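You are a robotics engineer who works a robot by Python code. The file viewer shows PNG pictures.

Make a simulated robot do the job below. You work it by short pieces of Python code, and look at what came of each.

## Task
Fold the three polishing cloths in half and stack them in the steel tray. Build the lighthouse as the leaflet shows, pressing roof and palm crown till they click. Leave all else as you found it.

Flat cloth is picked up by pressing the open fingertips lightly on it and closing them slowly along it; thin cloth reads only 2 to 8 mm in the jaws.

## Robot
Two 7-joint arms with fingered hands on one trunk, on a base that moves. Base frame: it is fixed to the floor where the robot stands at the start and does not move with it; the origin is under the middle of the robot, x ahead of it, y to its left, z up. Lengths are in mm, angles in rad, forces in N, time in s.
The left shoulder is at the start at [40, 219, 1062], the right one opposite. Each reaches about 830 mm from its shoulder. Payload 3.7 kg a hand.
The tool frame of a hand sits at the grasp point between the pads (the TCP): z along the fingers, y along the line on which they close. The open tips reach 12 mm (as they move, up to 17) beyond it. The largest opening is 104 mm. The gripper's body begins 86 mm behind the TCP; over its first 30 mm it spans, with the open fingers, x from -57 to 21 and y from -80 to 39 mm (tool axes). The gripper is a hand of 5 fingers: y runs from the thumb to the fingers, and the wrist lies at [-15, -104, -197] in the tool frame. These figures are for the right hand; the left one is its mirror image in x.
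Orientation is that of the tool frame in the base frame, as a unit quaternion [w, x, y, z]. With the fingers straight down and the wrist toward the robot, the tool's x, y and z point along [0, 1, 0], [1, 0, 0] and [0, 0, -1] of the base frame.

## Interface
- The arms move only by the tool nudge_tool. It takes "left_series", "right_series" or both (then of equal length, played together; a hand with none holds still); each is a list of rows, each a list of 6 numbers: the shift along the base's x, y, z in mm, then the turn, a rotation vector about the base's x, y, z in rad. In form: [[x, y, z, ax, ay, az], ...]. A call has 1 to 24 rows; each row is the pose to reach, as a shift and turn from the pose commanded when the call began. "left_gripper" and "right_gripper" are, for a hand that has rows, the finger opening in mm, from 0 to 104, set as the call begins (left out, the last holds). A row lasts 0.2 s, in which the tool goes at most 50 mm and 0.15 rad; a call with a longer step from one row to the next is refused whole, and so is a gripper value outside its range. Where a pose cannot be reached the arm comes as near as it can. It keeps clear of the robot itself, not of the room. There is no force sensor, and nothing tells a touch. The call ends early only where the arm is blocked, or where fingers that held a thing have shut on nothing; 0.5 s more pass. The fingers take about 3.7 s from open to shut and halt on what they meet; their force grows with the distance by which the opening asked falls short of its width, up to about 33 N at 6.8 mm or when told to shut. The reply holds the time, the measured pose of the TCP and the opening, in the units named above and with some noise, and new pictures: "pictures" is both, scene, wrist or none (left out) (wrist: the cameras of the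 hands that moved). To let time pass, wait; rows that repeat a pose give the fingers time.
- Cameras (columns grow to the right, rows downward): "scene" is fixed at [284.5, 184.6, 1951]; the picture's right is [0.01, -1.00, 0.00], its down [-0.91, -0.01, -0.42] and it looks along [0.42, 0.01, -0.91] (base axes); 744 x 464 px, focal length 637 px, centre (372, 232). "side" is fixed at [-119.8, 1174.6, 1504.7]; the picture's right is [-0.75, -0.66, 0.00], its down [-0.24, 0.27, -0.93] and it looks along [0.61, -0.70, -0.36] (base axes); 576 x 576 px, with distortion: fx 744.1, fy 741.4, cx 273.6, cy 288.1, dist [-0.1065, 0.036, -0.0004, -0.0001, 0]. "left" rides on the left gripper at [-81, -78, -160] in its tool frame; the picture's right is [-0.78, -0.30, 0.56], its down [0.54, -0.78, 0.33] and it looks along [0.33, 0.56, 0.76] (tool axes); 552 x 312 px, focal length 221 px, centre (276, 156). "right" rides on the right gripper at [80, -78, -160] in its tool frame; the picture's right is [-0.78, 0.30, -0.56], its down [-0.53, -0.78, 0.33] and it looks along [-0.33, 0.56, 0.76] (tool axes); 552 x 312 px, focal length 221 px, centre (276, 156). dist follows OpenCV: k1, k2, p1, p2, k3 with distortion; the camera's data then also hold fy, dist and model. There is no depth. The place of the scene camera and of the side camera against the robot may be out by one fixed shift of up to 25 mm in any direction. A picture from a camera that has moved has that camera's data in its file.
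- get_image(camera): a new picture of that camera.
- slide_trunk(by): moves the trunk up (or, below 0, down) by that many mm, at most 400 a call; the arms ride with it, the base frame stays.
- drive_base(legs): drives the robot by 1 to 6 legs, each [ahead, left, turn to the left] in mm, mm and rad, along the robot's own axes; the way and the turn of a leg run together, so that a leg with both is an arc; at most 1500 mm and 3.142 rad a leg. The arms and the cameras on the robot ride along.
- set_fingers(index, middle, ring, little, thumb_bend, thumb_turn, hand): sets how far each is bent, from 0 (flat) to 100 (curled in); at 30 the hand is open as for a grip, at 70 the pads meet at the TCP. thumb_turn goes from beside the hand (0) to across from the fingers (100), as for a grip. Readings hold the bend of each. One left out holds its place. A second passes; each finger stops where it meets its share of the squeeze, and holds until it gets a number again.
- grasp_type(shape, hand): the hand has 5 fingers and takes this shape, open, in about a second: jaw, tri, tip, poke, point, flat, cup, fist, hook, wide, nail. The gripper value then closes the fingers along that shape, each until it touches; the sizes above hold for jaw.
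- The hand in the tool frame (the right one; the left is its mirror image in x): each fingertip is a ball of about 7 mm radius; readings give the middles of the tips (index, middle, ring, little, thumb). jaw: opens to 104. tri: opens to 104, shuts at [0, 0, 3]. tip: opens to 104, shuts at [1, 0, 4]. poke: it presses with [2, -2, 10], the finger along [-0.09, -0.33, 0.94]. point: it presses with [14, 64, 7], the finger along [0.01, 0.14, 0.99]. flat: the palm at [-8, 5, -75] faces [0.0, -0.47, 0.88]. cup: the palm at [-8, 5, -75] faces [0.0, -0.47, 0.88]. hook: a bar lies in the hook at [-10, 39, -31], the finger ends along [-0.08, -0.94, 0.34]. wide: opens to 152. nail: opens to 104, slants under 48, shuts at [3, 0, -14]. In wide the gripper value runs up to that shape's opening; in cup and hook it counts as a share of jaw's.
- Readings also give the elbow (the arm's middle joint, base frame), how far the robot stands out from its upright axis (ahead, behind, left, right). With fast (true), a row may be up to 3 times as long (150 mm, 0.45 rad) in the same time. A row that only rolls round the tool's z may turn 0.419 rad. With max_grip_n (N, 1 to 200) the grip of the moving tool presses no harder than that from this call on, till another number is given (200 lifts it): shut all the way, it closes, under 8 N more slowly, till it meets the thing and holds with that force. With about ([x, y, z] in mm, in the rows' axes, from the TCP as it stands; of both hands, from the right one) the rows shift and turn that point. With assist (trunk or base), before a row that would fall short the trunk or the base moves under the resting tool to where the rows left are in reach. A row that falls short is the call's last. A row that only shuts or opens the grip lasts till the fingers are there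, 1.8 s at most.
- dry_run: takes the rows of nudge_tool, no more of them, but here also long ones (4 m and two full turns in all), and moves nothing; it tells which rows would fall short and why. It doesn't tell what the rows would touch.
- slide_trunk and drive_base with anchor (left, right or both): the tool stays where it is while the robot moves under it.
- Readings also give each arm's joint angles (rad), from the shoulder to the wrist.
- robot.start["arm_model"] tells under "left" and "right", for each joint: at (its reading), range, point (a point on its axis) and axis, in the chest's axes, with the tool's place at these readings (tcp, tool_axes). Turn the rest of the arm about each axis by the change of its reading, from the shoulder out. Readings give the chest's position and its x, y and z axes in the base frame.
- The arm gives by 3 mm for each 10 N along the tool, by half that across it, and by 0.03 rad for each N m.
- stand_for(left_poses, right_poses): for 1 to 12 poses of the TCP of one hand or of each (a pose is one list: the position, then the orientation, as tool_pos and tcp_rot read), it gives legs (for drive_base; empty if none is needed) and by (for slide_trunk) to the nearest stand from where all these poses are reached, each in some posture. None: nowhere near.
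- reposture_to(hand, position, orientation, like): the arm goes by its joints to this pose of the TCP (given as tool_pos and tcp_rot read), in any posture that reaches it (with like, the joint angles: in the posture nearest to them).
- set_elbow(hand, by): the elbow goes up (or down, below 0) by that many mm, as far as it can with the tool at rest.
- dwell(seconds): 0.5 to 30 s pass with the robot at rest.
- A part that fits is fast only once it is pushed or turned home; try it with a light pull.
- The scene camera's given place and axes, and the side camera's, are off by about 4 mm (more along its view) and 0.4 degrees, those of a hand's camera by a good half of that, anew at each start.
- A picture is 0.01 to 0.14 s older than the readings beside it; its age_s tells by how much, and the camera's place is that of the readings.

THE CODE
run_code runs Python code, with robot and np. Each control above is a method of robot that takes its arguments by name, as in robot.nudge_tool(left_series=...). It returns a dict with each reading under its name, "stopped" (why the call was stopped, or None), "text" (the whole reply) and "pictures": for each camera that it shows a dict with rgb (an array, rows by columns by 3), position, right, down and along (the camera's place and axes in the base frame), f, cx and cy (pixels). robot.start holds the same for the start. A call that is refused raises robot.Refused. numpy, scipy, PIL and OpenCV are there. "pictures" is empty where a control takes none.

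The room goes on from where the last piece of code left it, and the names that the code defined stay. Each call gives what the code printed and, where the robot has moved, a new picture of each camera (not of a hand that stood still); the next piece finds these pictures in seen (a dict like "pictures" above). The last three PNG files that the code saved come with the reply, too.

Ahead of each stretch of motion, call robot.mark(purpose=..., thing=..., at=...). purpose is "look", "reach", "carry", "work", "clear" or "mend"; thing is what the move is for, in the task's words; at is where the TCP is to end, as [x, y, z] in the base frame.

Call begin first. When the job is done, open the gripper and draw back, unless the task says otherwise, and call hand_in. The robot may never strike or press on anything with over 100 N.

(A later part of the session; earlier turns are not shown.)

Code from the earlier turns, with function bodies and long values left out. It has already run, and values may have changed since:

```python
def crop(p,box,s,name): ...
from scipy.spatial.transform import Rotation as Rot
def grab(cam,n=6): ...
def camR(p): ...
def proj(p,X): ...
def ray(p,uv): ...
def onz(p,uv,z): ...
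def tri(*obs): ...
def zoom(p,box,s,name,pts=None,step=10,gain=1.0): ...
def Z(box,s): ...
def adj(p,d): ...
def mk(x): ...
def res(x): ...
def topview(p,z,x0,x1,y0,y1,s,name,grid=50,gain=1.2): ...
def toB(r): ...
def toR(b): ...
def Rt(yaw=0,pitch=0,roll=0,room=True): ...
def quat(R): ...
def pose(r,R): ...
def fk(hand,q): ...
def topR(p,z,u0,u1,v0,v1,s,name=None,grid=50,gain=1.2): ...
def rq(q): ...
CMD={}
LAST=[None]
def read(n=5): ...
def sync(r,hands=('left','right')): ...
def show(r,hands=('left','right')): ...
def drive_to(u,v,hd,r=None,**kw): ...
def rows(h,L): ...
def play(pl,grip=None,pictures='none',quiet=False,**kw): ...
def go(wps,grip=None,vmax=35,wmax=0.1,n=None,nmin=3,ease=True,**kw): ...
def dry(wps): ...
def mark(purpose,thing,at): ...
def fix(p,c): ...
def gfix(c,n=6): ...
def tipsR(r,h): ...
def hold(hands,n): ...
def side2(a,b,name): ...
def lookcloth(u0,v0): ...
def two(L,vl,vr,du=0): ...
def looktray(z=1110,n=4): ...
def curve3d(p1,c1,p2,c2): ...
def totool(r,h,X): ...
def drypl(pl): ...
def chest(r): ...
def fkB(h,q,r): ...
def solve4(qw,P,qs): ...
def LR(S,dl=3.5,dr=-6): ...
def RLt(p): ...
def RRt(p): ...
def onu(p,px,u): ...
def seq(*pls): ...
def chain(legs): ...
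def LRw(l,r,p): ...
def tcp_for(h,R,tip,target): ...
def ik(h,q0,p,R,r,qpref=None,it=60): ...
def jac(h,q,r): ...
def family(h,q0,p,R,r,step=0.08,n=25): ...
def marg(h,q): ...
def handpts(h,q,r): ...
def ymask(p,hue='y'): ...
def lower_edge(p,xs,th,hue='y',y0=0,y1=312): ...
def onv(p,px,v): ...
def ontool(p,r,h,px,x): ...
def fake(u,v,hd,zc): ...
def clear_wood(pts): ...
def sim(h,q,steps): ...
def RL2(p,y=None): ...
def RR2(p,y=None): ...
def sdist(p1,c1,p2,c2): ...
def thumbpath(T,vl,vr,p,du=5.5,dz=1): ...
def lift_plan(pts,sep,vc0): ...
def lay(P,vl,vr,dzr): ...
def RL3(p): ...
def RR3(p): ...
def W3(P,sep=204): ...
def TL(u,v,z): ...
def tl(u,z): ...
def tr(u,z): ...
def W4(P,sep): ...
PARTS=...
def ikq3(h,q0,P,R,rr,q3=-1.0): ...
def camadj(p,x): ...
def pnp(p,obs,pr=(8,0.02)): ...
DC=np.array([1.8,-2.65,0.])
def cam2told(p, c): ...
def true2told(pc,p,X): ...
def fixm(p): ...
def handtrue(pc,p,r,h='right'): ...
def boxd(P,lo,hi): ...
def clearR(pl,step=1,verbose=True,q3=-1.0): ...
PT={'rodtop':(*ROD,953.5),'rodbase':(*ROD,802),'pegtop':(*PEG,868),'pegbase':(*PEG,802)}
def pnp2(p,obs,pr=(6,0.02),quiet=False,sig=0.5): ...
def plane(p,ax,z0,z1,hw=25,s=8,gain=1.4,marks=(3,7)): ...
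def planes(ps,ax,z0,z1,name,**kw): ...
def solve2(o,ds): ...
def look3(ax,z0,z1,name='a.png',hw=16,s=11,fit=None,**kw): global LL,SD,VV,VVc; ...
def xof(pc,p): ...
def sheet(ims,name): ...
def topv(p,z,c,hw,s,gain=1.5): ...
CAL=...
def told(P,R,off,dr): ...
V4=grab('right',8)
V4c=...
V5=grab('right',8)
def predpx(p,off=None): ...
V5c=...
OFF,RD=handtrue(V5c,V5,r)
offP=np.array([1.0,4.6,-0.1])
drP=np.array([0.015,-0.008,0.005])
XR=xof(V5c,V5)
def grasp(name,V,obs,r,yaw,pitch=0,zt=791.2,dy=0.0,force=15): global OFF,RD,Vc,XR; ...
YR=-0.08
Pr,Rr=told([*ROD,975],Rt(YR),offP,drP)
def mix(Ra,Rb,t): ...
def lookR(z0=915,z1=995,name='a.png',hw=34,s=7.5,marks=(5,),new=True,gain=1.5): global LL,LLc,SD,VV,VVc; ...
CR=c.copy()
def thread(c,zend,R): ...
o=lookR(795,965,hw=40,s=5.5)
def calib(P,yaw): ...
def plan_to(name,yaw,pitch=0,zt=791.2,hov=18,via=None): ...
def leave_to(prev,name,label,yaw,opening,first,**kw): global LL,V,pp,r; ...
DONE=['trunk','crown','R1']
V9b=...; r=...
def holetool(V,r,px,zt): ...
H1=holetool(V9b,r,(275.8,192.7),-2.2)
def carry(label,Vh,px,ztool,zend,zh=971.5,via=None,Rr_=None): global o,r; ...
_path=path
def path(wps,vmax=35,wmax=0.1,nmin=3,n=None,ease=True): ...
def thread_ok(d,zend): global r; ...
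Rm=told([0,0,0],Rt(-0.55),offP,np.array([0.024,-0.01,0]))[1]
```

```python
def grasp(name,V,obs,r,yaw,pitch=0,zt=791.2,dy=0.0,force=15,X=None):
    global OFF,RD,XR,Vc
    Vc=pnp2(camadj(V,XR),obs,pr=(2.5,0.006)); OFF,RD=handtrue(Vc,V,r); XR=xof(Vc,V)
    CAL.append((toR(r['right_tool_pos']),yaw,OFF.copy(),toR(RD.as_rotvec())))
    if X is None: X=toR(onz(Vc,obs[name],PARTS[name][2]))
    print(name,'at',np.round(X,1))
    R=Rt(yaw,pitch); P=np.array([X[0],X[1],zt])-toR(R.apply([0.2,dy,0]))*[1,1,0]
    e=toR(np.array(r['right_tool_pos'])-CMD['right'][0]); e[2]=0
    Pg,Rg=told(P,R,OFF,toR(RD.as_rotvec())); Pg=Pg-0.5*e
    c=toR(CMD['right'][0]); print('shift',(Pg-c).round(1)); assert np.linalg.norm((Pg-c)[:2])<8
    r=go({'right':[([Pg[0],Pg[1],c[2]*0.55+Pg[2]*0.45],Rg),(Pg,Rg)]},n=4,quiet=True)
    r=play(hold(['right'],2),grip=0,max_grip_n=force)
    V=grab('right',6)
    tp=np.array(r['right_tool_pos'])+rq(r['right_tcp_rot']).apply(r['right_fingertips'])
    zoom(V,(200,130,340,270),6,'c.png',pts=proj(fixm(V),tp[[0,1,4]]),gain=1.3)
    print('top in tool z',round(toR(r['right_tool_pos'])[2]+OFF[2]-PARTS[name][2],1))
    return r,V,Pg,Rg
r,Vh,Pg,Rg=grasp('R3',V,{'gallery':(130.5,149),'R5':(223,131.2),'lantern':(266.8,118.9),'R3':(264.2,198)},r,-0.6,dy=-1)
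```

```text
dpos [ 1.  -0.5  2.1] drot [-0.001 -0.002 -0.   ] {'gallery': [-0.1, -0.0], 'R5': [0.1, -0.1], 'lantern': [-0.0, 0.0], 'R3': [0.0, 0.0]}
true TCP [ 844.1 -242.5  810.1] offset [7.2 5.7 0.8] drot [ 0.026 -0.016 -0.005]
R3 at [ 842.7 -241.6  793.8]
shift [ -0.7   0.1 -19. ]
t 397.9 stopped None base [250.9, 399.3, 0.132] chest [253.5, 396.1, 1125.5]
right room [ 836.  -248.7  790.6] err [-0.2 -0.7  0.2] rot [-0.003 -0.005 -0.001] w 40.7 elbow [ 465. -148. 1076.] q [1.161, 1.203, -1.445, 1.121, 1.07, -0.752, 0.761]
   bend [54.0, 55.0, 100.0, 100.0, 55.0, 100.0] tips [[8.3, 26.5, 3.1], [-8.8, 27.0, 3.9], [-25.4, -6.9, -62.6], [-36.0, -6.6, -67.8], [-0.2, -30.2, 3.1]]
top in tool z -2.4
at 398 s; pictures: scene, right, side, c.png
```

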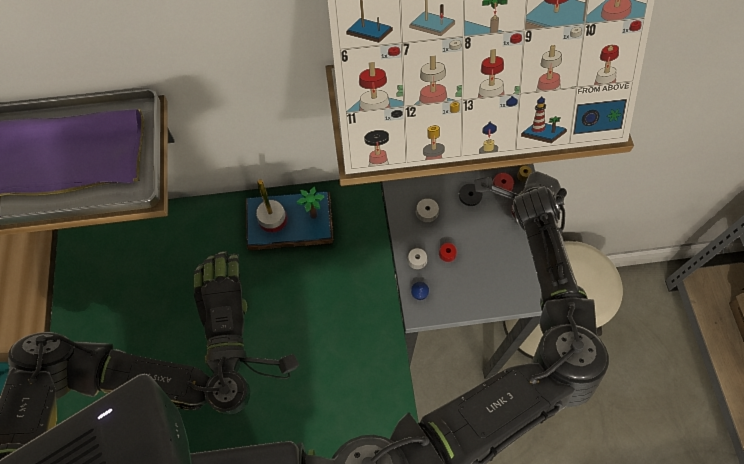

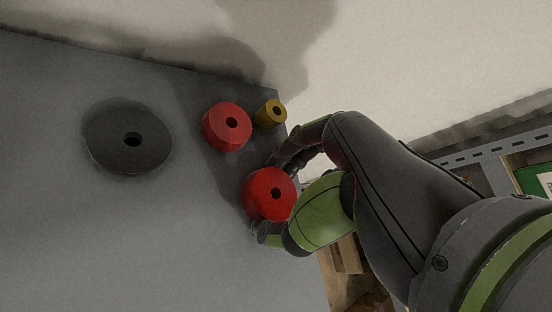

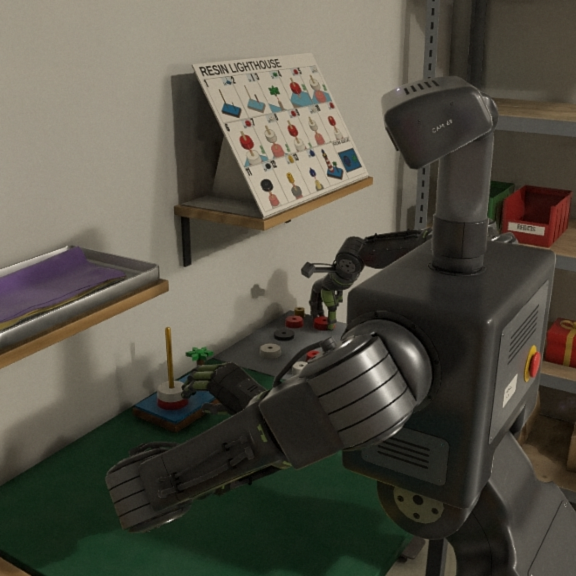

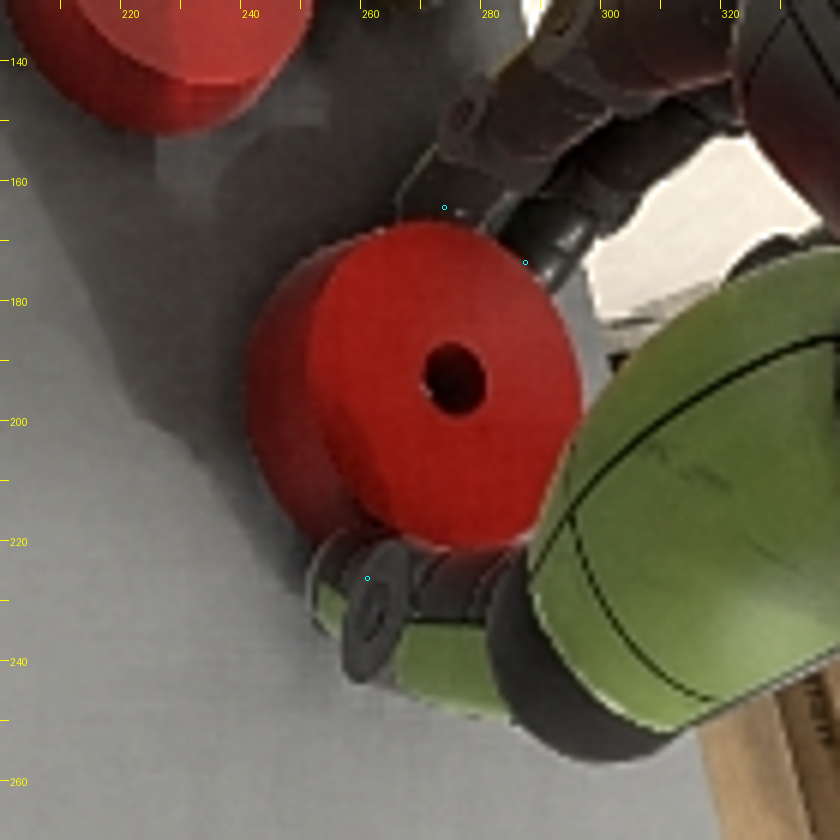

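```python
CR=CR+[-0.2,-0.1,0]
carry('red ring 3',Vh,(275.8,193),-2.4,892,zh=972,via=[([780,-100,845],Rm),([745,60,895],mix(Rm,Rr,0.35))])
```

```text
hole in tool [-0.1 -0.6 -2.4] shift [ 0.1  0.1 -0. ]
min forearm,hand,cam,cam-tray [52. 60. 94. 38.] q [ 1.59  0.49 -1.45  1.61  0.99 -1.47  1.19]
t 403.3 stopped None base [250.9, 399.3, 0.132] chest [254.2, 398.4, 1125.6]
right room [880.1 259.9 972.3] err [-0.2 -1.6  0.3] rot [-0.    -0.002 -0.005] w 40.5 elbow [ 631.    6. 1121.] q [1.541, 0.496, -1.382, 1.63, 0.949, -1.517, 1.171]
   bend [55.0, 55.0, 100.0, 100.0, 55.0, 100.0] tips [[8.3, 26.5, 3.1], [-8.8, 27.0, 3.9], [-24.7, -4.0, -66.3], [-36.9, -5.5, -70.2], [-0.2, -30.2, 3.1]]
at 403 s; pictures: scene, right, side, a.png
```

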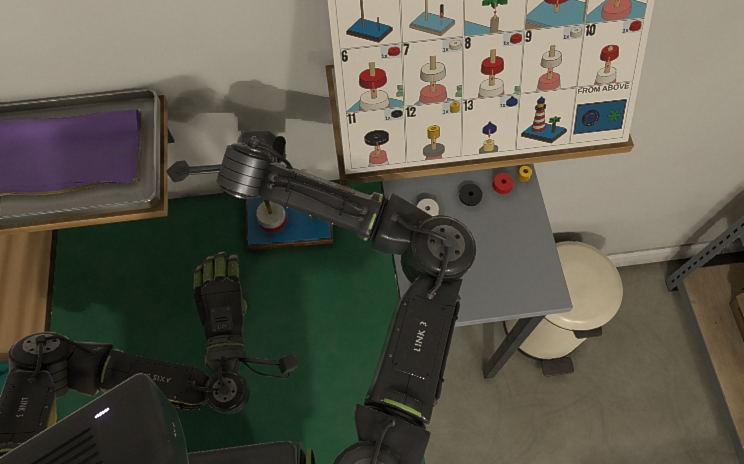

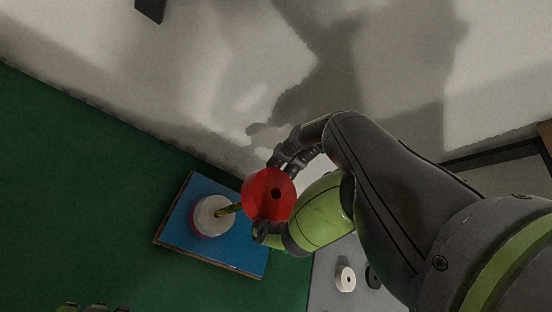

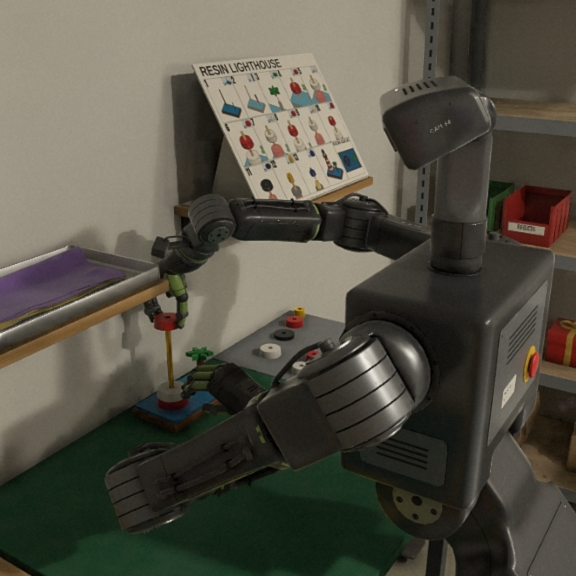

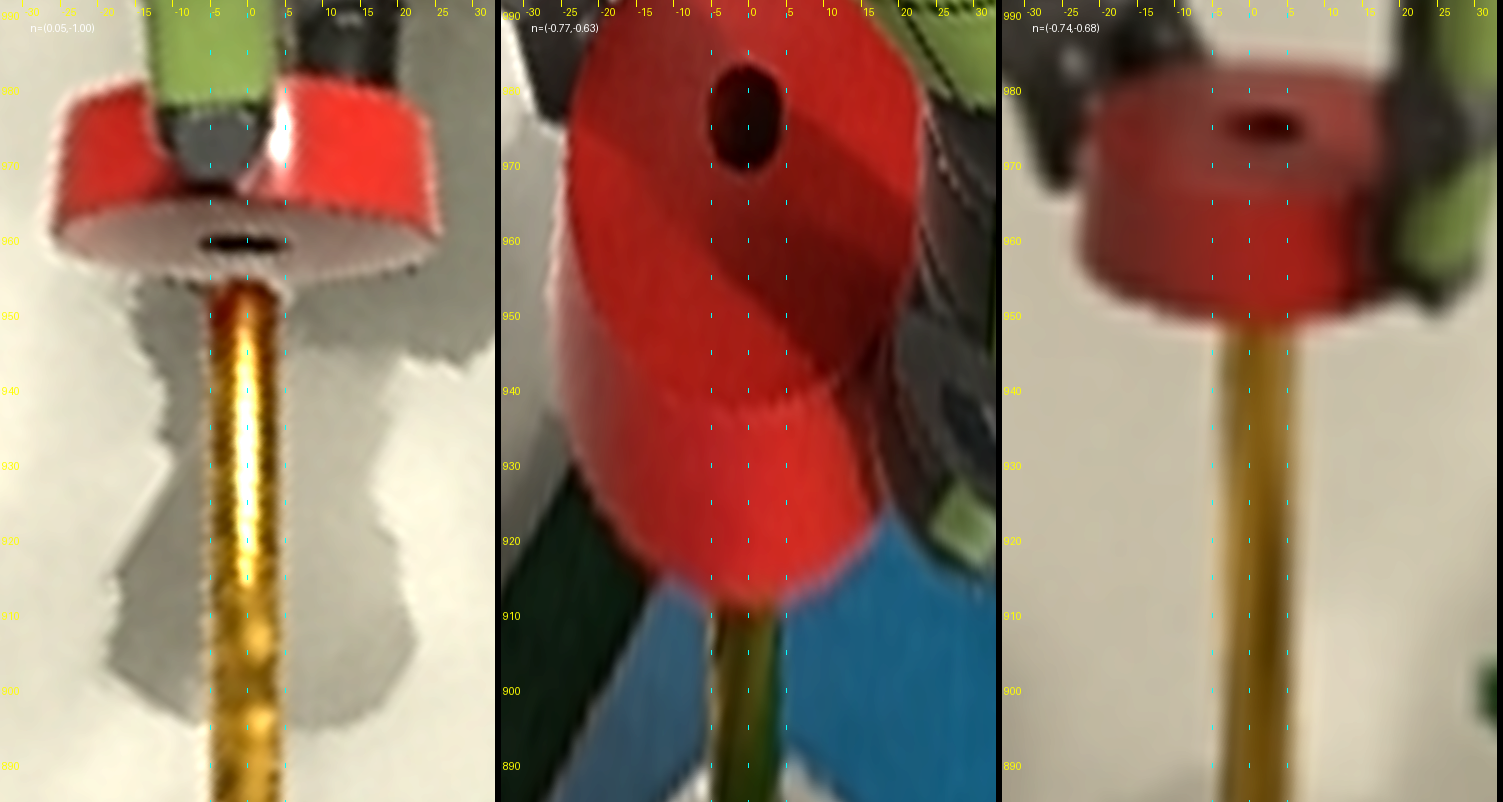

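```python
thread_ok((0.4,0.0),892); DONE.append('R3')
Pg,Rg=leave_to('red ring 3','W4','white ring 4',-0.5,64,57,via=[([790,85,872],Rm)])
```

```text
t 405.3 stopped None base [250.9, 399.3, 0.132] chest [254.3, 398.4, 1125.9]
right room [880.6 260.8 891.3] err [-0.2 -0.6 -0.7] rot [-0.004 -0.003 -0.002] w 40.9 elbow [ 628.    5. 1083.] q [1.41, 0.501, -1.464, 1.632, 0.82, -1.398, 1.241]
   bend [55.0, 56.0, 100.0, 100.0, 55.0, 100.0] tips [[8.3, 26.5, 3.1], [-7.9, 25.8, 3.0], [-24.7, -4.0, -66.3], [-36.9, -5.5, -70.2], [-0.2, -30.2, 3.1]]
min forearm,hand,cam,cam-tray [ 51.  71. 104.  52.] q [ 1.21  1.06 -1.45  1.55  0.77 -1.09  1.2 ]
t 410.4 stopped None base [250.9, 399.3, 0.132] chest [253.7, 396.7, 1125.5]
right room [861.5 -52.6 809.4] err [-0.4 -0.5  0.2] rot [ 0.002 -0.001 -0.002] w 63.6 elbow [ 503. -128. 1072.] q [1.234, 1.072, -1.482, 1.566, 0.78, -1.087, 1.213]
   bend [46.0, 45.0, 95.0, 96.0, 46.0, 99.0] tips [[9.1, 38.4, 4.1], [-9.3, 39.1, 2.5], [-25.1, -7.0, -56.3], [-36.7, -9.1, -62.6], [0.7, -39.6, 2.7]]
{'trunk': [441.7, 458.5], 'crown': [356.8, 294.9], 'R1': [322.1, 449.8], 'W2': [395.8, 316.6], 'R3': [386.9, 213.9], 'W4': [264.1, 198.8], 'R5': [361.6, 167.4], 'W6': [233.3, 350.2], 'R7': [301.4, 313.4], 'gallery': [325.2, 178.3], 'lantern': [381.9, 159.0], 'roof': [241.9, 525.1]}
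at 410 s; pictures: scene, right, side, a.png, b.png
```

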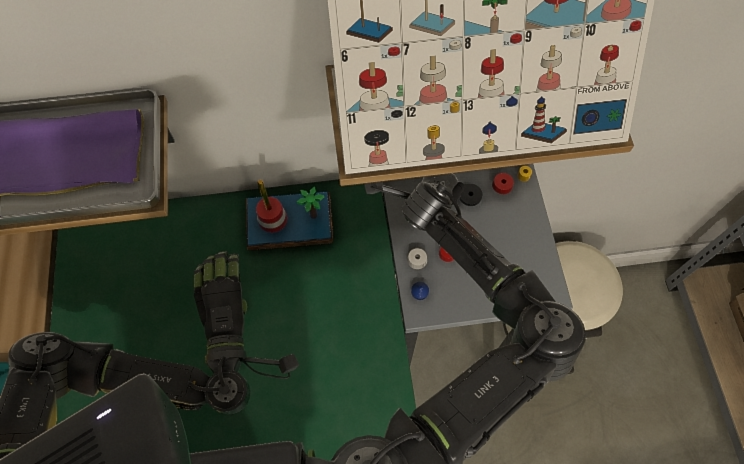

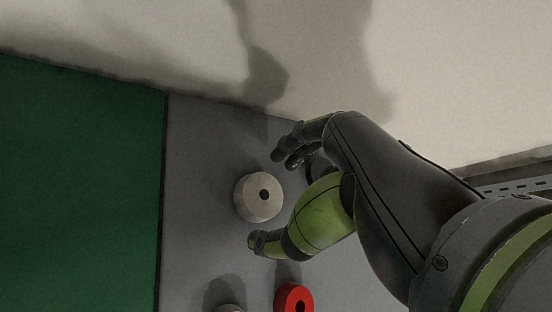

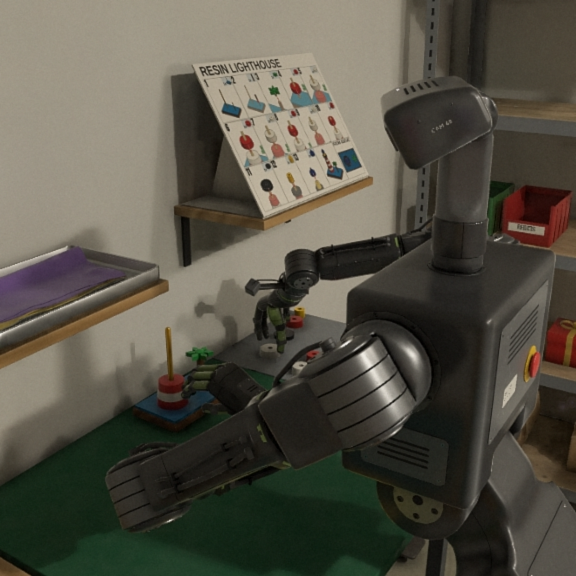

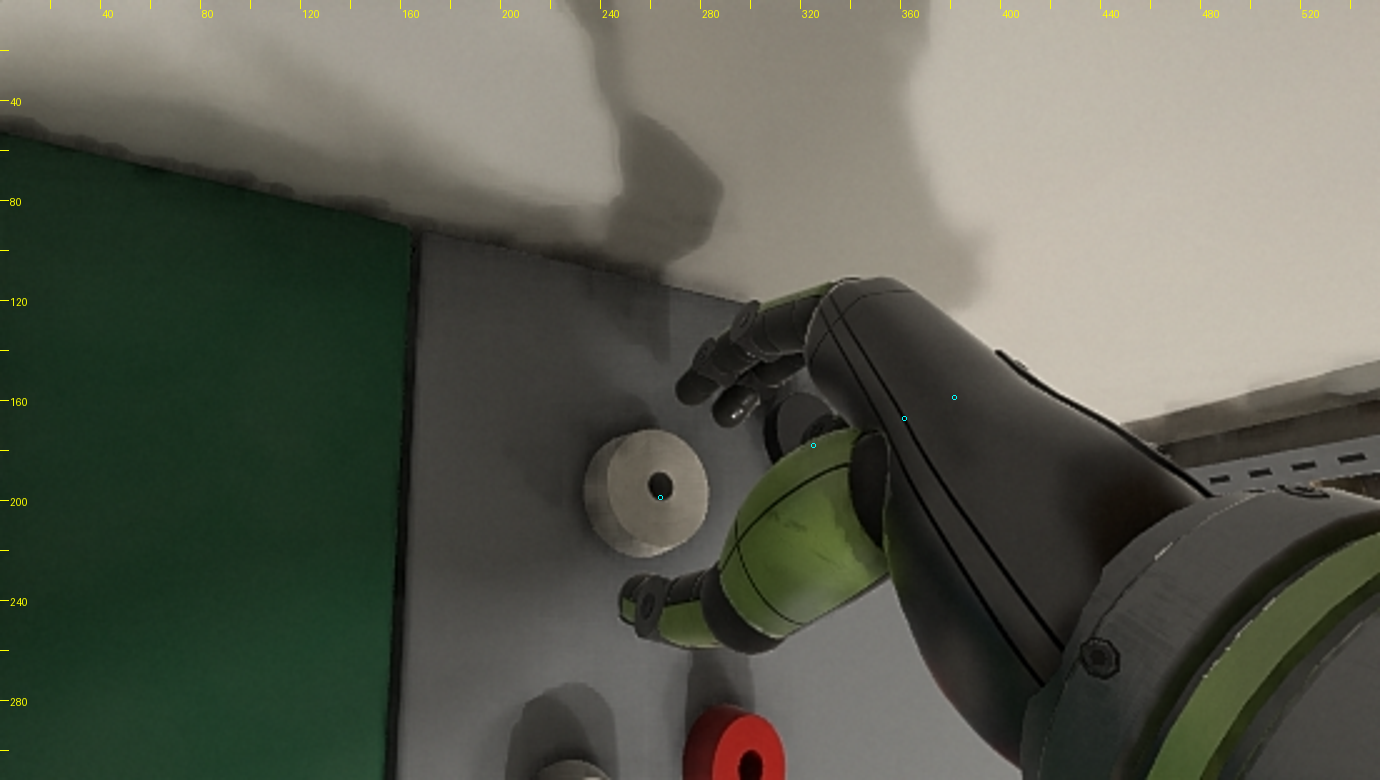

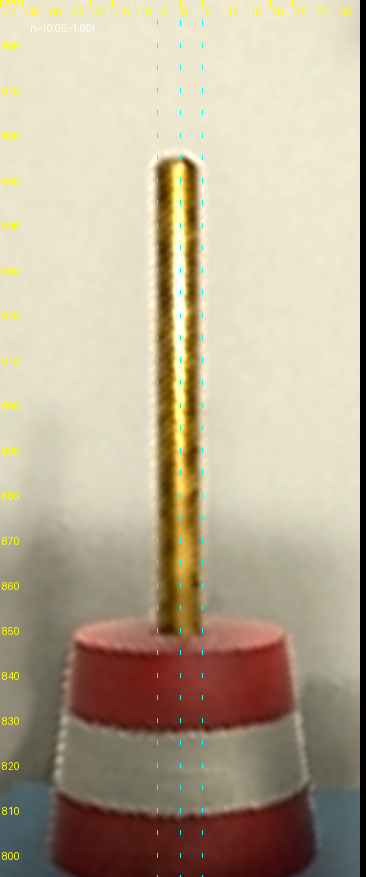

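```python
PT['tbr']=tuple(toR(onz(V5c,(289.6,42),778.5))); print(PT['tbr'],toR(onz(V4c,(295.2,85.2),778.5)))
PT['tbl']=(963.5,35,778.5)
XR=0.5*(xof(V4c,V4)+xof(V5c,V5))
r,Vh,Pg,Rg=grasp('W4',V,{'W4':(264.2,194.3),'R7':(300.2,307.6),'tbl':(168.8,92.8)},r,-0.5,dy=-1)
```

```text
(np.float64(966.4899215725403), np.float64(-283.6843645493906), np.float64(778.5)) [ 967.071 -283.519  778.5  ]
dpos [-2.  -1.2 -1.1] drot [-0.002  0.005 -0.006] {'W4': [-0.5, -0.2], 'R7': [0.2, 0.2], 'tbl': [0.3, 0.1]}
true TCP [864.7 -47.3 809.5] offset [3.2 5.3 0.1] drot [ 0.027 -0.01  -0.006]
W4 at [866.9 -46.4 793.5]
shift [  2.8  -0.1 -18.1]
t 413.7 stopped None base [250.9, 399.3, 0.132] chest [253.7, 396.8, 1125.5]
right room [863.8 -52.4 791.3] err [-0.8 -0.3  0.2] rot [0.004 0.001 0.003] w 36.3 elbow [ 505. -126. 1065.] q [1.201, 1.052, -1.487, 1.531, 0.759, -1.045, 1.218]
   bend [56.0, 57.0, 100.0, 100.0, 55.0, 100.0] tips [[8.2, 24.2, 4.6], [-8.7, 24.0, 4.6], [-25.3, -7.4, -62.8], [-36.5, -8.6, -68.3], [-0.3, -28.1, 3.0]]
top in tool z -2.1
at 414 s; pictures: scene, right, side, c.png
```

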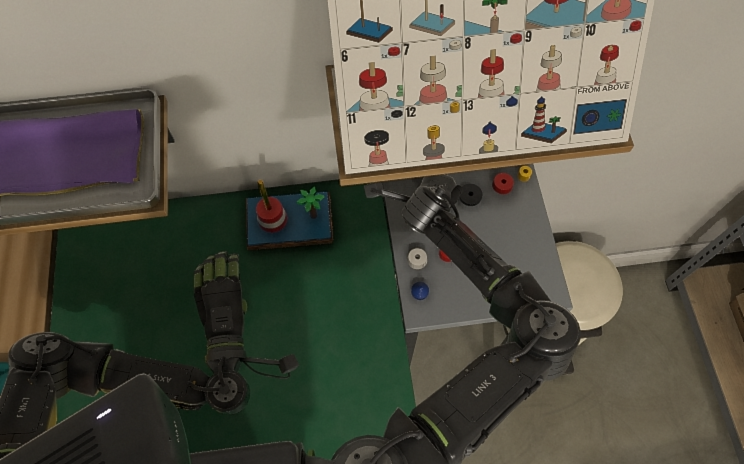

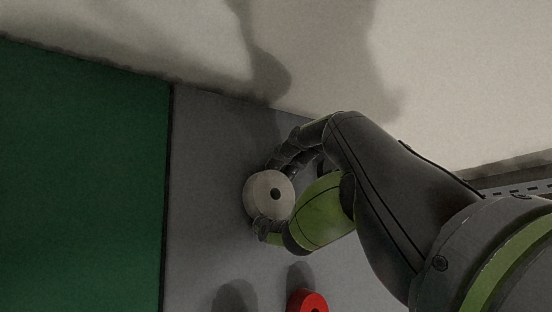

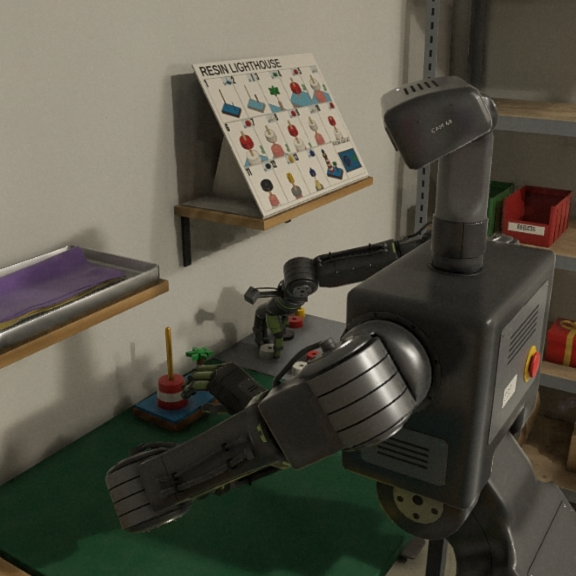

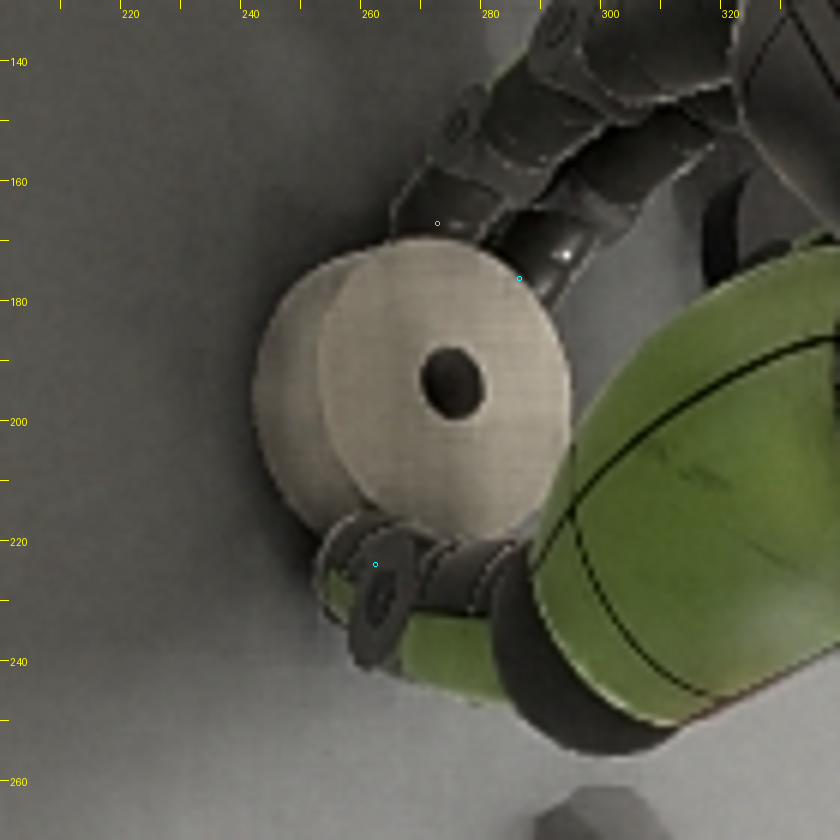

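```python
CR=CR+[0.2,0,0]
carry('white ring 4',Vh,(275.5,193.7),-2.1,892,zh=972,via=[([775,75,880],mix(Rm,Rr,0.3))])
```

```text
hole in tool [ 0.1 -1.3 -2.1] shift [ 0.8 -0.1 -0. ]
min forearm,hand,cam,cam-tray [51. 56. 98. 38.] q [ 1.59  0.49 -1.45  1.61  0.99 -1.47  1.19]
t 417.9 stopped None base [250.9, 399.3, 0.132] chest [254.2, 398.2, 1126.5]
right room [880.8 259.8 972.6] err [-0.3 -1.4  0.6] rot [-0.004 -0.    -0.005] w 36.3 elbow [ 632.    7. 1123.] q [1.543, 0.494, -1.388, 1.625, 0.951, -1.513, 1.171]
   bend [56.0, 57.0, 100.0, 100.0, 55.0, 100.0] tips [[8.2, 24.2, 4.6], [-8.7, 24.0, 4.6], [-25.1, -5.5, -66.1], [-37.2, -5.5, -70.1], [1.1, -28.4, 3.4]]
at 418 s; pictures: scene, right, side, a.png
```

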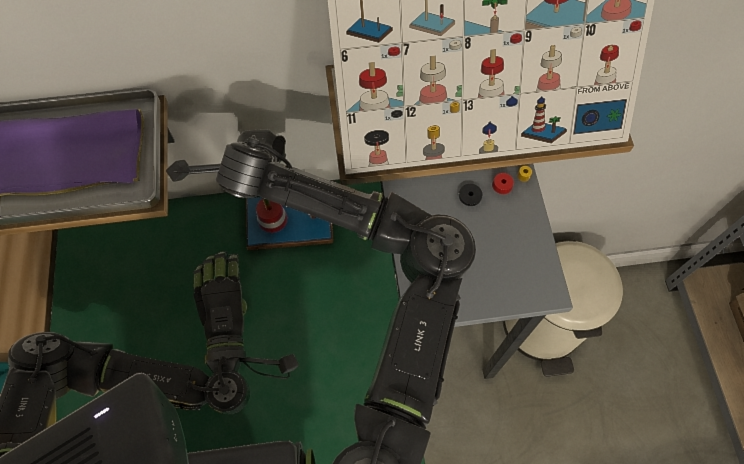

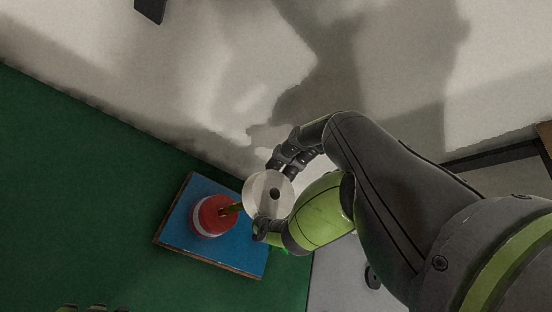

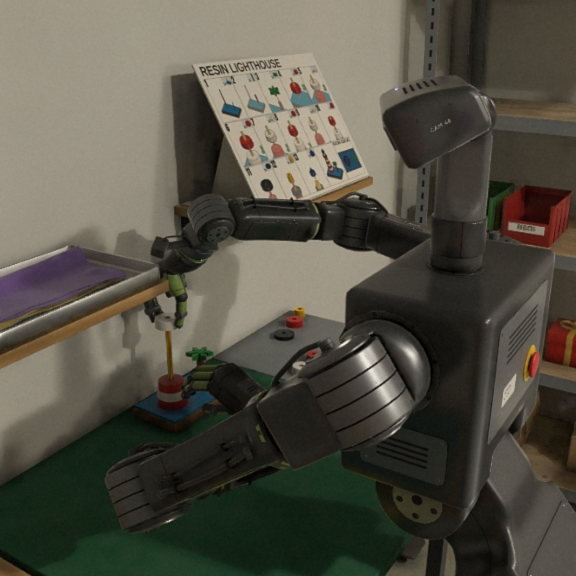

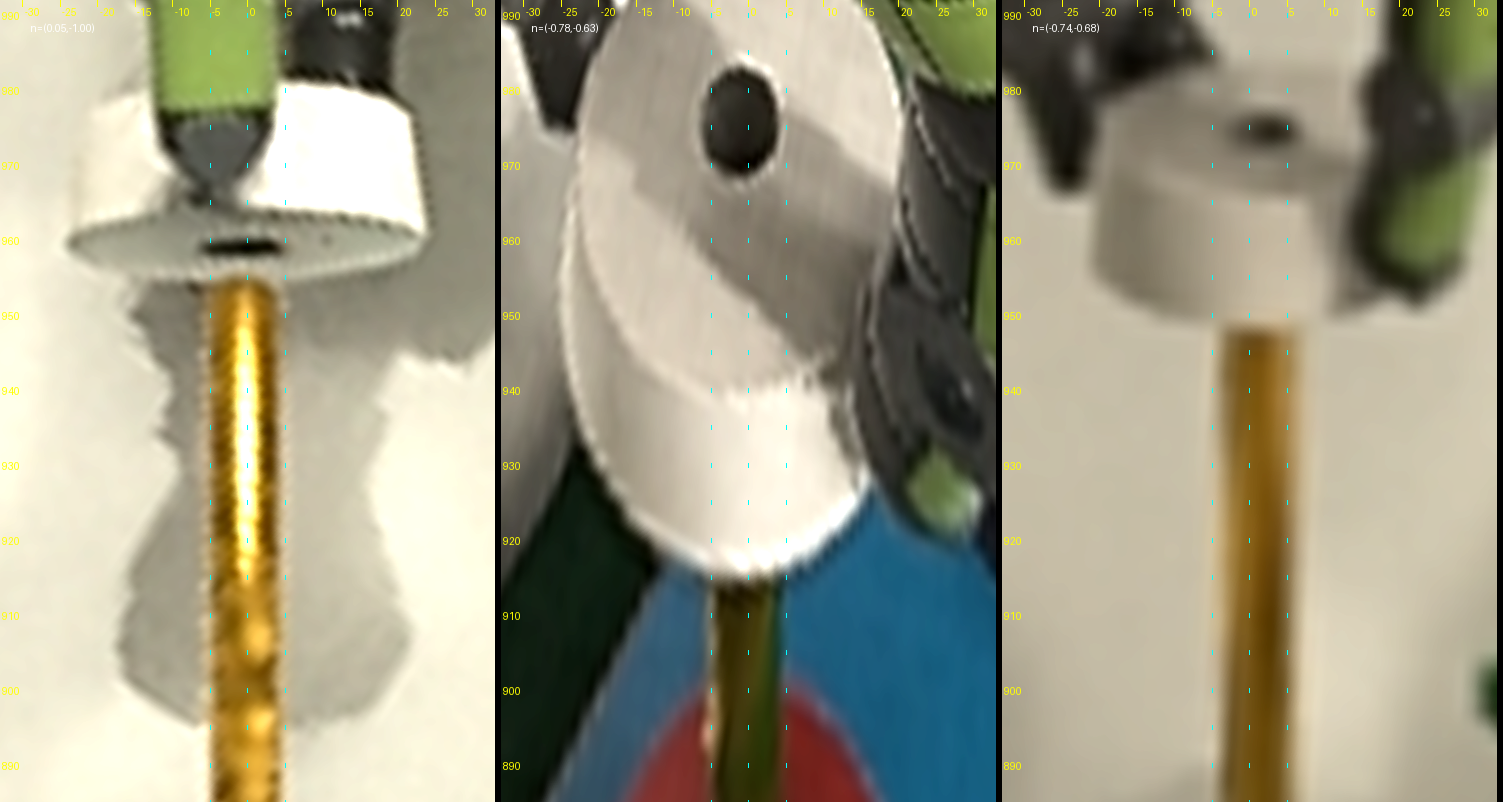

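```python
thread_ok((0.0,0.0),892); DONE.append('W4')
PARTS['R5s']=(903.5,-211.1,793.5,41); DONE.append('R5s')
Pg,Rg=leave_to('white ring 4','R5s','red ring 5',-0.47,51,53,pitch=0.04,hov=27,via=[([770,60,876],Rm),([825,-100,845],Rm)])
```

```text
t 420.0 stopped None base [250.9, 399.3, 0.132] chest [254.1, 398.2, 1125.3]
right room [880.9 260.6 892.5] err [-0.2 -0.6  0.5] rot [-0.006 -0.001 -0.002] w 36.3 elbow [ 628.    5. 1084.] q [1.417, 0.501, -1.468, 1.628, 0.826, -1.4, 1.239]
   bend [56.0, 57.0, 100.0, 100.0, 55.0, 100.0] tips [[8.2, 24.2, 4.6], [-8.7, 24.0, 4.6], [-25.4, -3.9, -64.2], [-37.2, -5.5, -70.1], [-0.2, -28.3, 2.2]]
min forearm,hand,cam,cam-tray [49. 78. 95. 53.] q [ 1.26  1.05 -1.45  0.95  1.16 -0.75  0.55]
t 426.1 stopped None base [250.9, 399.3, 0.132] chest [254.0, 396.3, 1124.5]
right room [ 896.6 -217.4  817.9] err [-0.7 -0.3  0.1] rot [ 0.002  0.001 -0.   ] w 50.8 elbow [ 506. -127. 1074.] q [1.251, 1.061, -1.429, 0.977, 1.143, -0.759, 0.557]
   bend [50.0, 50.0, 95.0, 96.0, 50.0, 100.0] tips [[8.9, 32.0, 3.8], [-9.4, 33.0, 4.1], [-25.1, -6.8, -55.6], [-36.3, -7.2, -62.0], [0.1, -33.4, 3.3]]
{'trunk': [210.1, 1058.7], 'crown': [182.7, 428.9], 'R1': [-158.6, 1067.2], 'W2': [268.5, 454.7], 'R3': [292.2, 260.6], 'W4': [-34.4, 261.4], 'R5': [258.3, 190.3], 'W6': [-508.5, 814.1], 'R7': [-32.4, 534.1], 'gallery': [176.4, 209.6], 'lantern': [298.0, 177.6], 'roof': [-4147.1, 5711.7], 'R5s': [258.7, 195.2]}
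at 426 s; pictures: scene, right, side, a.png, b.png
```

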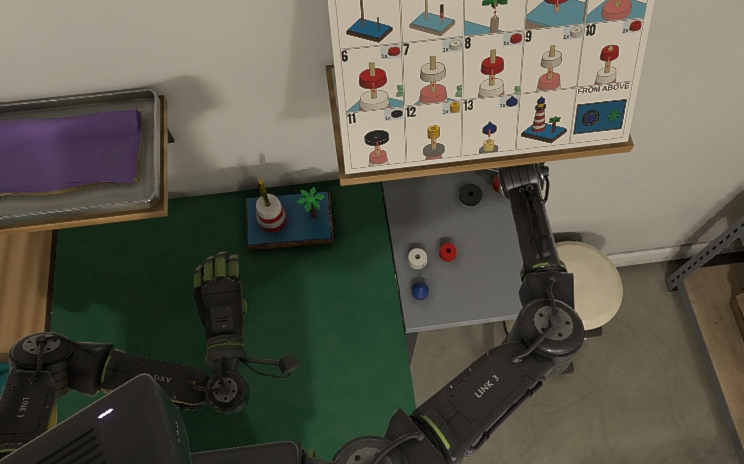

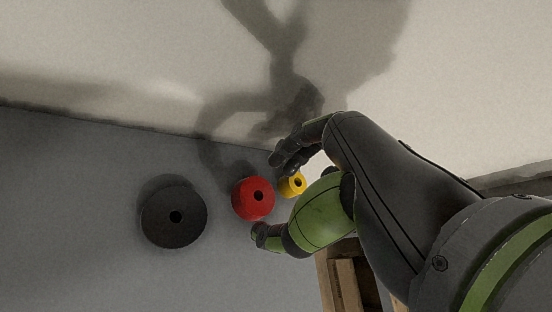

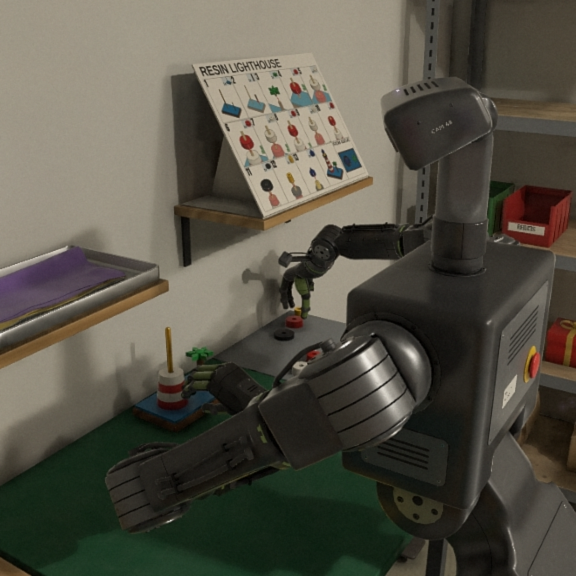

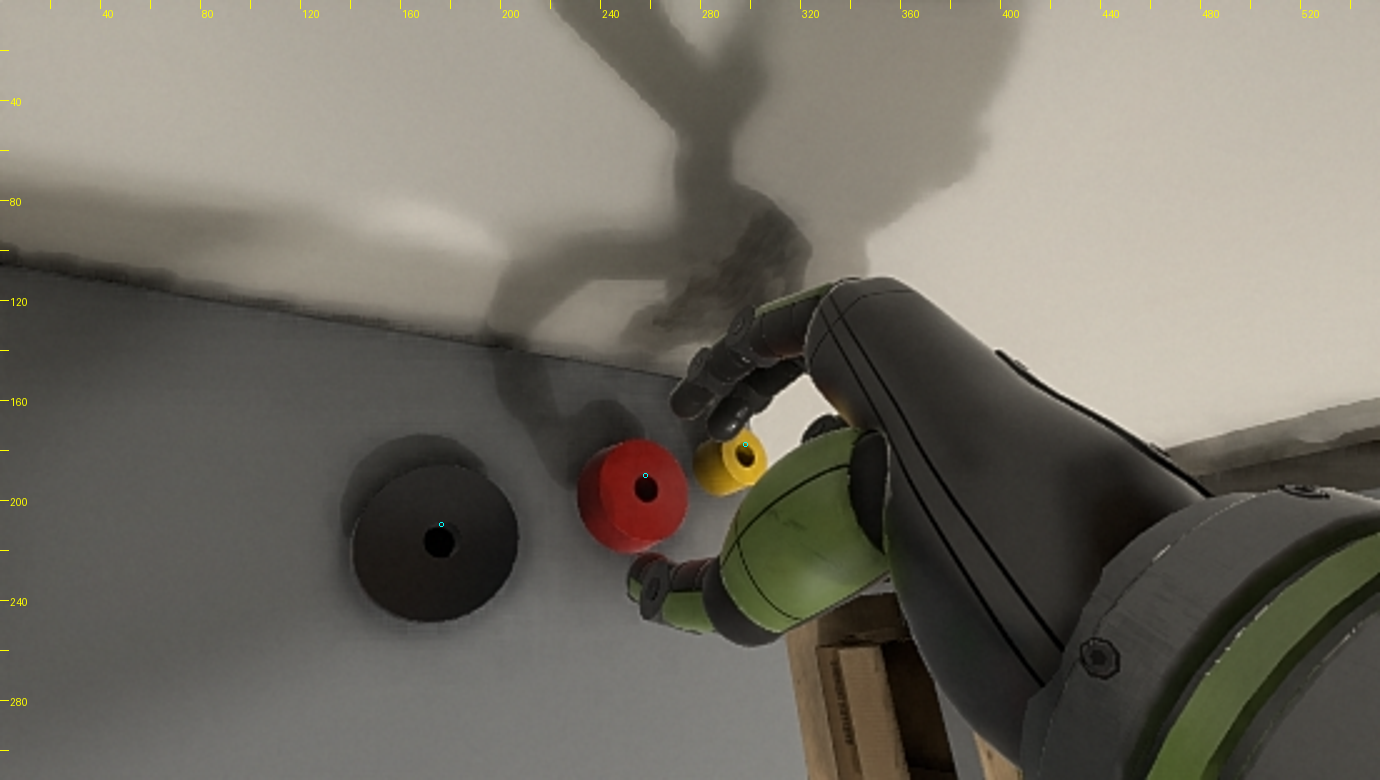

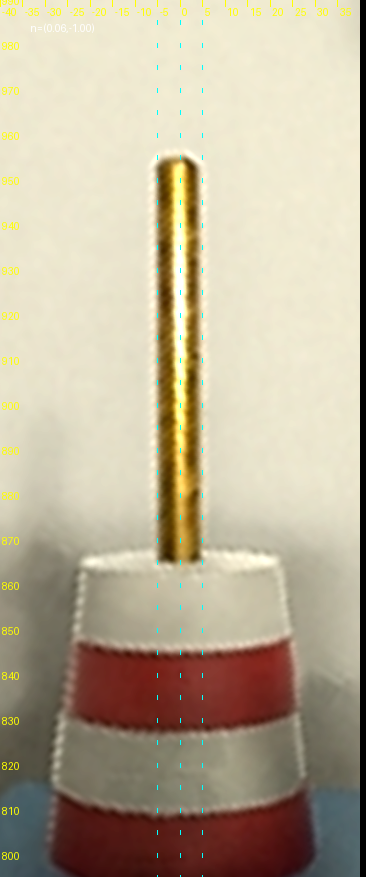

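```python
def XRfrom(V,r,off,dr):
    Rd=Rot.from_rotvec(toB(dr)); l=np.array(V['position'])-DC@camR(V)-np.array(r['right_tool_pos'])
    return np.r_[toB(off)+Rd.apply(l)-l-DC@camR(V),toB(dr)]
XR=XRfrom(V,r,np.array([7.2,5.7,0.8]),np.array([0.026,-0.016,-0.005]))
obs={'gallery':(176.2,216),'R5':(258.6,195.2),'lantern':(298,182.2)}
Vc=pnp2(camadj(V,XR),obs,pr=(2.5,0.006)); OFF,RD=handtrue(Vc,V,r)
print('table back edge',[toR(onz(Vc,p,778.5)).round(1) for p in [(40,111.8),(160,132),(264,150)]])
SD=gfix('side',8)
T=np.array(r['right_tool_pos'])+toB(OFF); Rtr=RD*rq(r['right_tcp_rot'])
K=T+Rtr.apply([[9,52,-40],[9,45,-25],[9,52,-55],[9,32,4],[0,-33,3]]); print(toR(K).round(1))
zoom(SD,(260,255,340,345),10,'a.png',pts=proj(SD,K),gain=1.4)
```

```text
dpos [0.4 0.  0.3] drot [-0.001 -0.001  0.   ] {'gallery': [0.0, -0.0], 'R5': [-0.2, 0.1], 'lantern': [0.2, -0.1]}
true TCP [ 904.3 -211.8  819.1] offset [7.7 5.6 1.2] drot [ 0.025 -0.017 -0.005]
table back edge [array([965.9, -49.3, 778.5]), array([ 966.1, -124.2,  778.5]), array([ 965.8, -233. ,  778.5])]
[[ 953.2 -226.6  861.3]
 [ 947.5 -223.7  846. ]
 [ 952.7 -226.4  876.2]
 [ 937.1 -218.4  816.5]
 [ 875.1 -196.8  814.8]]
at 426 s; pictures: a.png
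```

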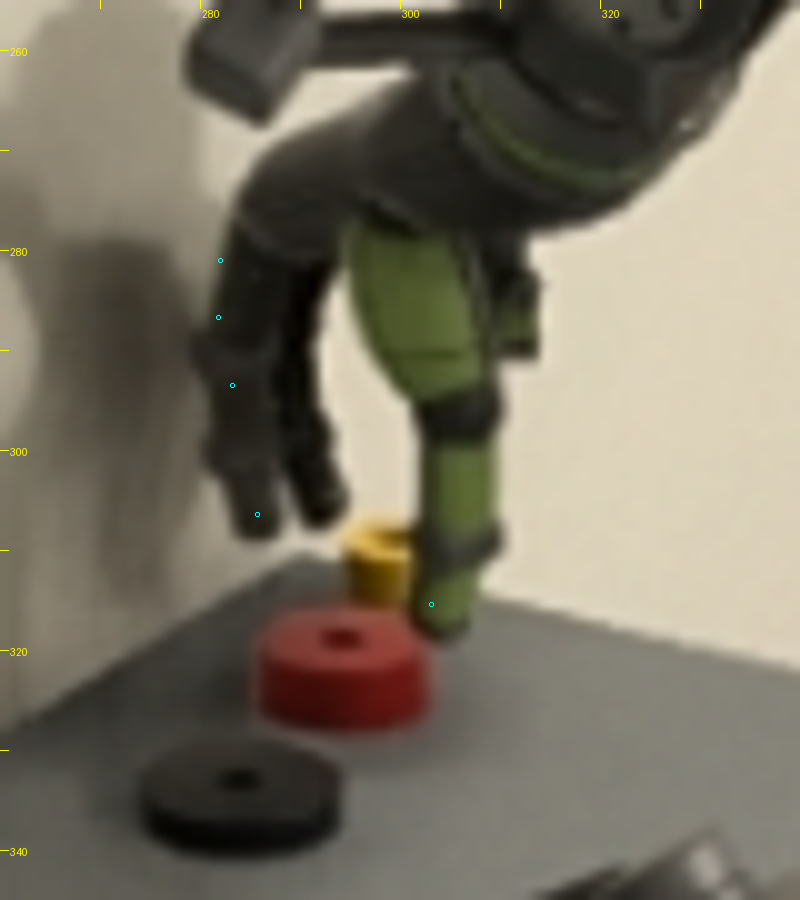

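```python
r,Vh,Pg,Rg=grasp('R5',V,obs,r,-0.45,pitch=0.04,zt=792,dy=-0.3)
```

```text
dpos [0.4 0.  0.3] drot [-0.001 -0.001  0.   ] {'gallery': [0.0, -0.0], 'R5': [-0.2, 0.1], 'lantern': [0.2, -0.1]}
true TCP [ 904.3 -211.8  819.1] offset [7.7 5.6 1.2] drot [ 0.025 -0.017 -0.005]
R5 at [ 908.4 -211.3  793.5]
shift [  3.9  -0.  -27. ]
t 429.0 stopped None base [250.9, 399.3, 0.132] chest [254.0, 396.4, 1124.5]
right room [ 900.7 -217.3  791. ] err [-0.6 -0.1  0.2] rot [ 0.002 -0.002 -0.002] w 32.5 elbow [ 516. -118. 1061.] q [1.199, 1.012, -1.421, 0.892, 1.175, -0.695, 0.503]
   bend [58.0, 59.0, 99.0, 100.0, 56.0, 100.0] tips [[8.9, 23.7, 4.0], [-8.5, 21.7, 3.7], [-23.7, -6.7, -62.0], [-36.4, -7.6, -67.0], [-0.3, -26.1, 3.0]]
top in tool z -1.3
at 429 s; pictures: scene, right, side, c.png
```

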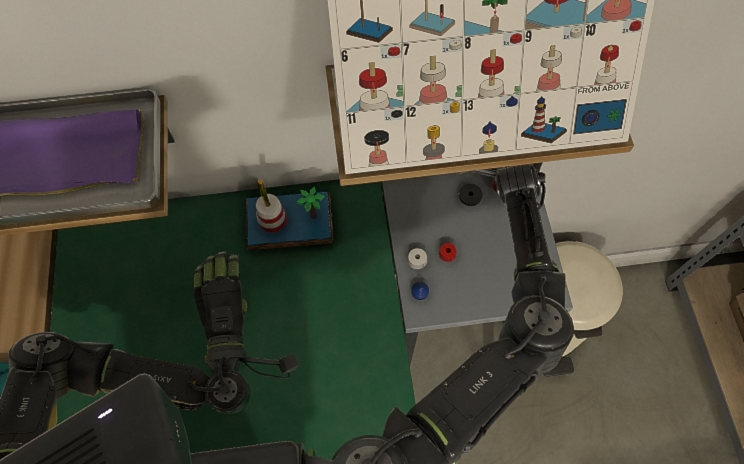

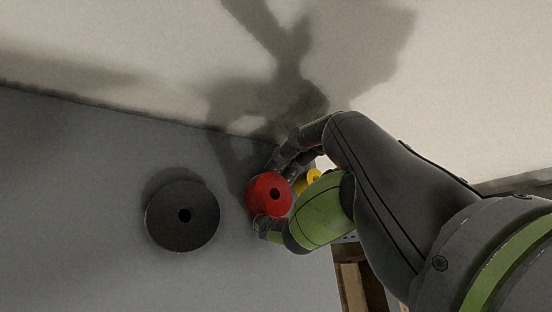

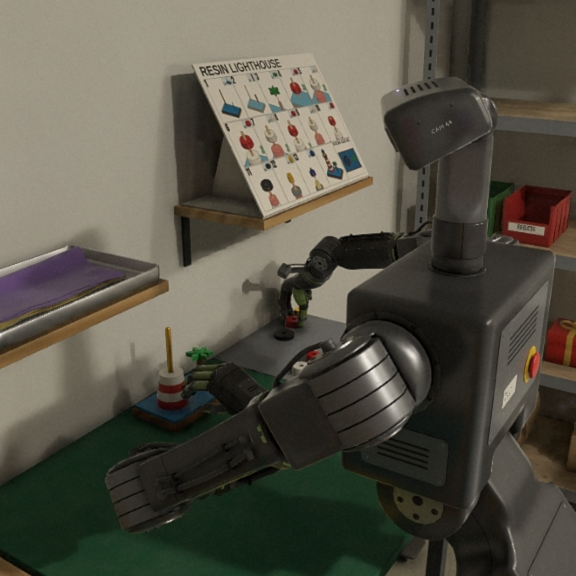

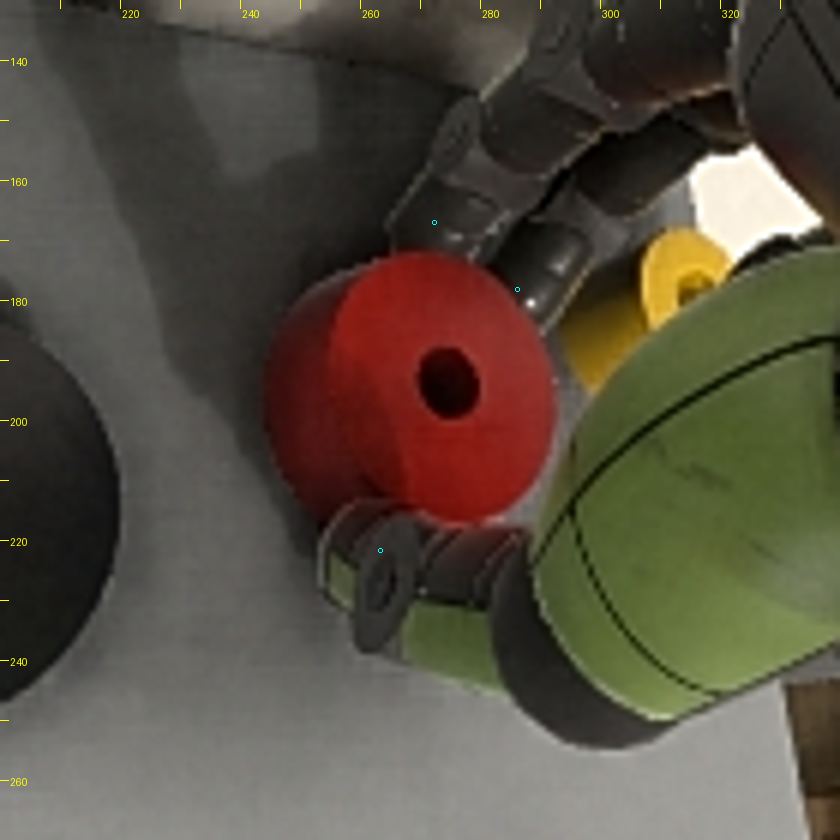

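```python
Rr5=told([0,0,0],Rt(YR,0.045),offP,drP)[1]
Rm5=told([0,0,0],Rt(-0.48,0.04),offP,np.array([0.024,-0.012,0]))[1]
carry('red ring 5',Vh,(274.8,193.6),-1.3,892,zh=972.5,via=[([810,-95,845],Rm5),([752,62,892],mix(Rm5,Rr5,0.3))],Rr_=Rr5)
```

```text
hole in tool [ 0.4 -1.1 -1.3] shift [ 0.5 -0.4  0. ]
min forearm,hand,cam,cam-tray [56. 60. 99. 38.] q [ 1.58  0.5  -1.45  1.65  0.94 -1.47  1.22]
t 433.9 stopped None base [250.9, 399.3, 0.132] chest [253.9, 398.1, 1125.6]
right room [880.3 260.6 972.7] err [-0.6 -0.4  0.2] rot [-0.002  0.002 -0.004] w 31.7 elbow [ 631.    3. 1120.] q [1.536, 0.504, -1.389, 1.665, 0.906, -1.51, 1.201]
   bend [58.0, 59.0, 100.0, 100.0, 56.0, 100.0] tips [[8.9, 23.7, 4.0], [-8.5, 21.7, 3.7], [-24.5, -3.3, -65.9], [-36.8, -4.0, -71.1], [-0.8, -26.0, 2.5]]
at 434 s; pictures: scene, right, side, a.png
```

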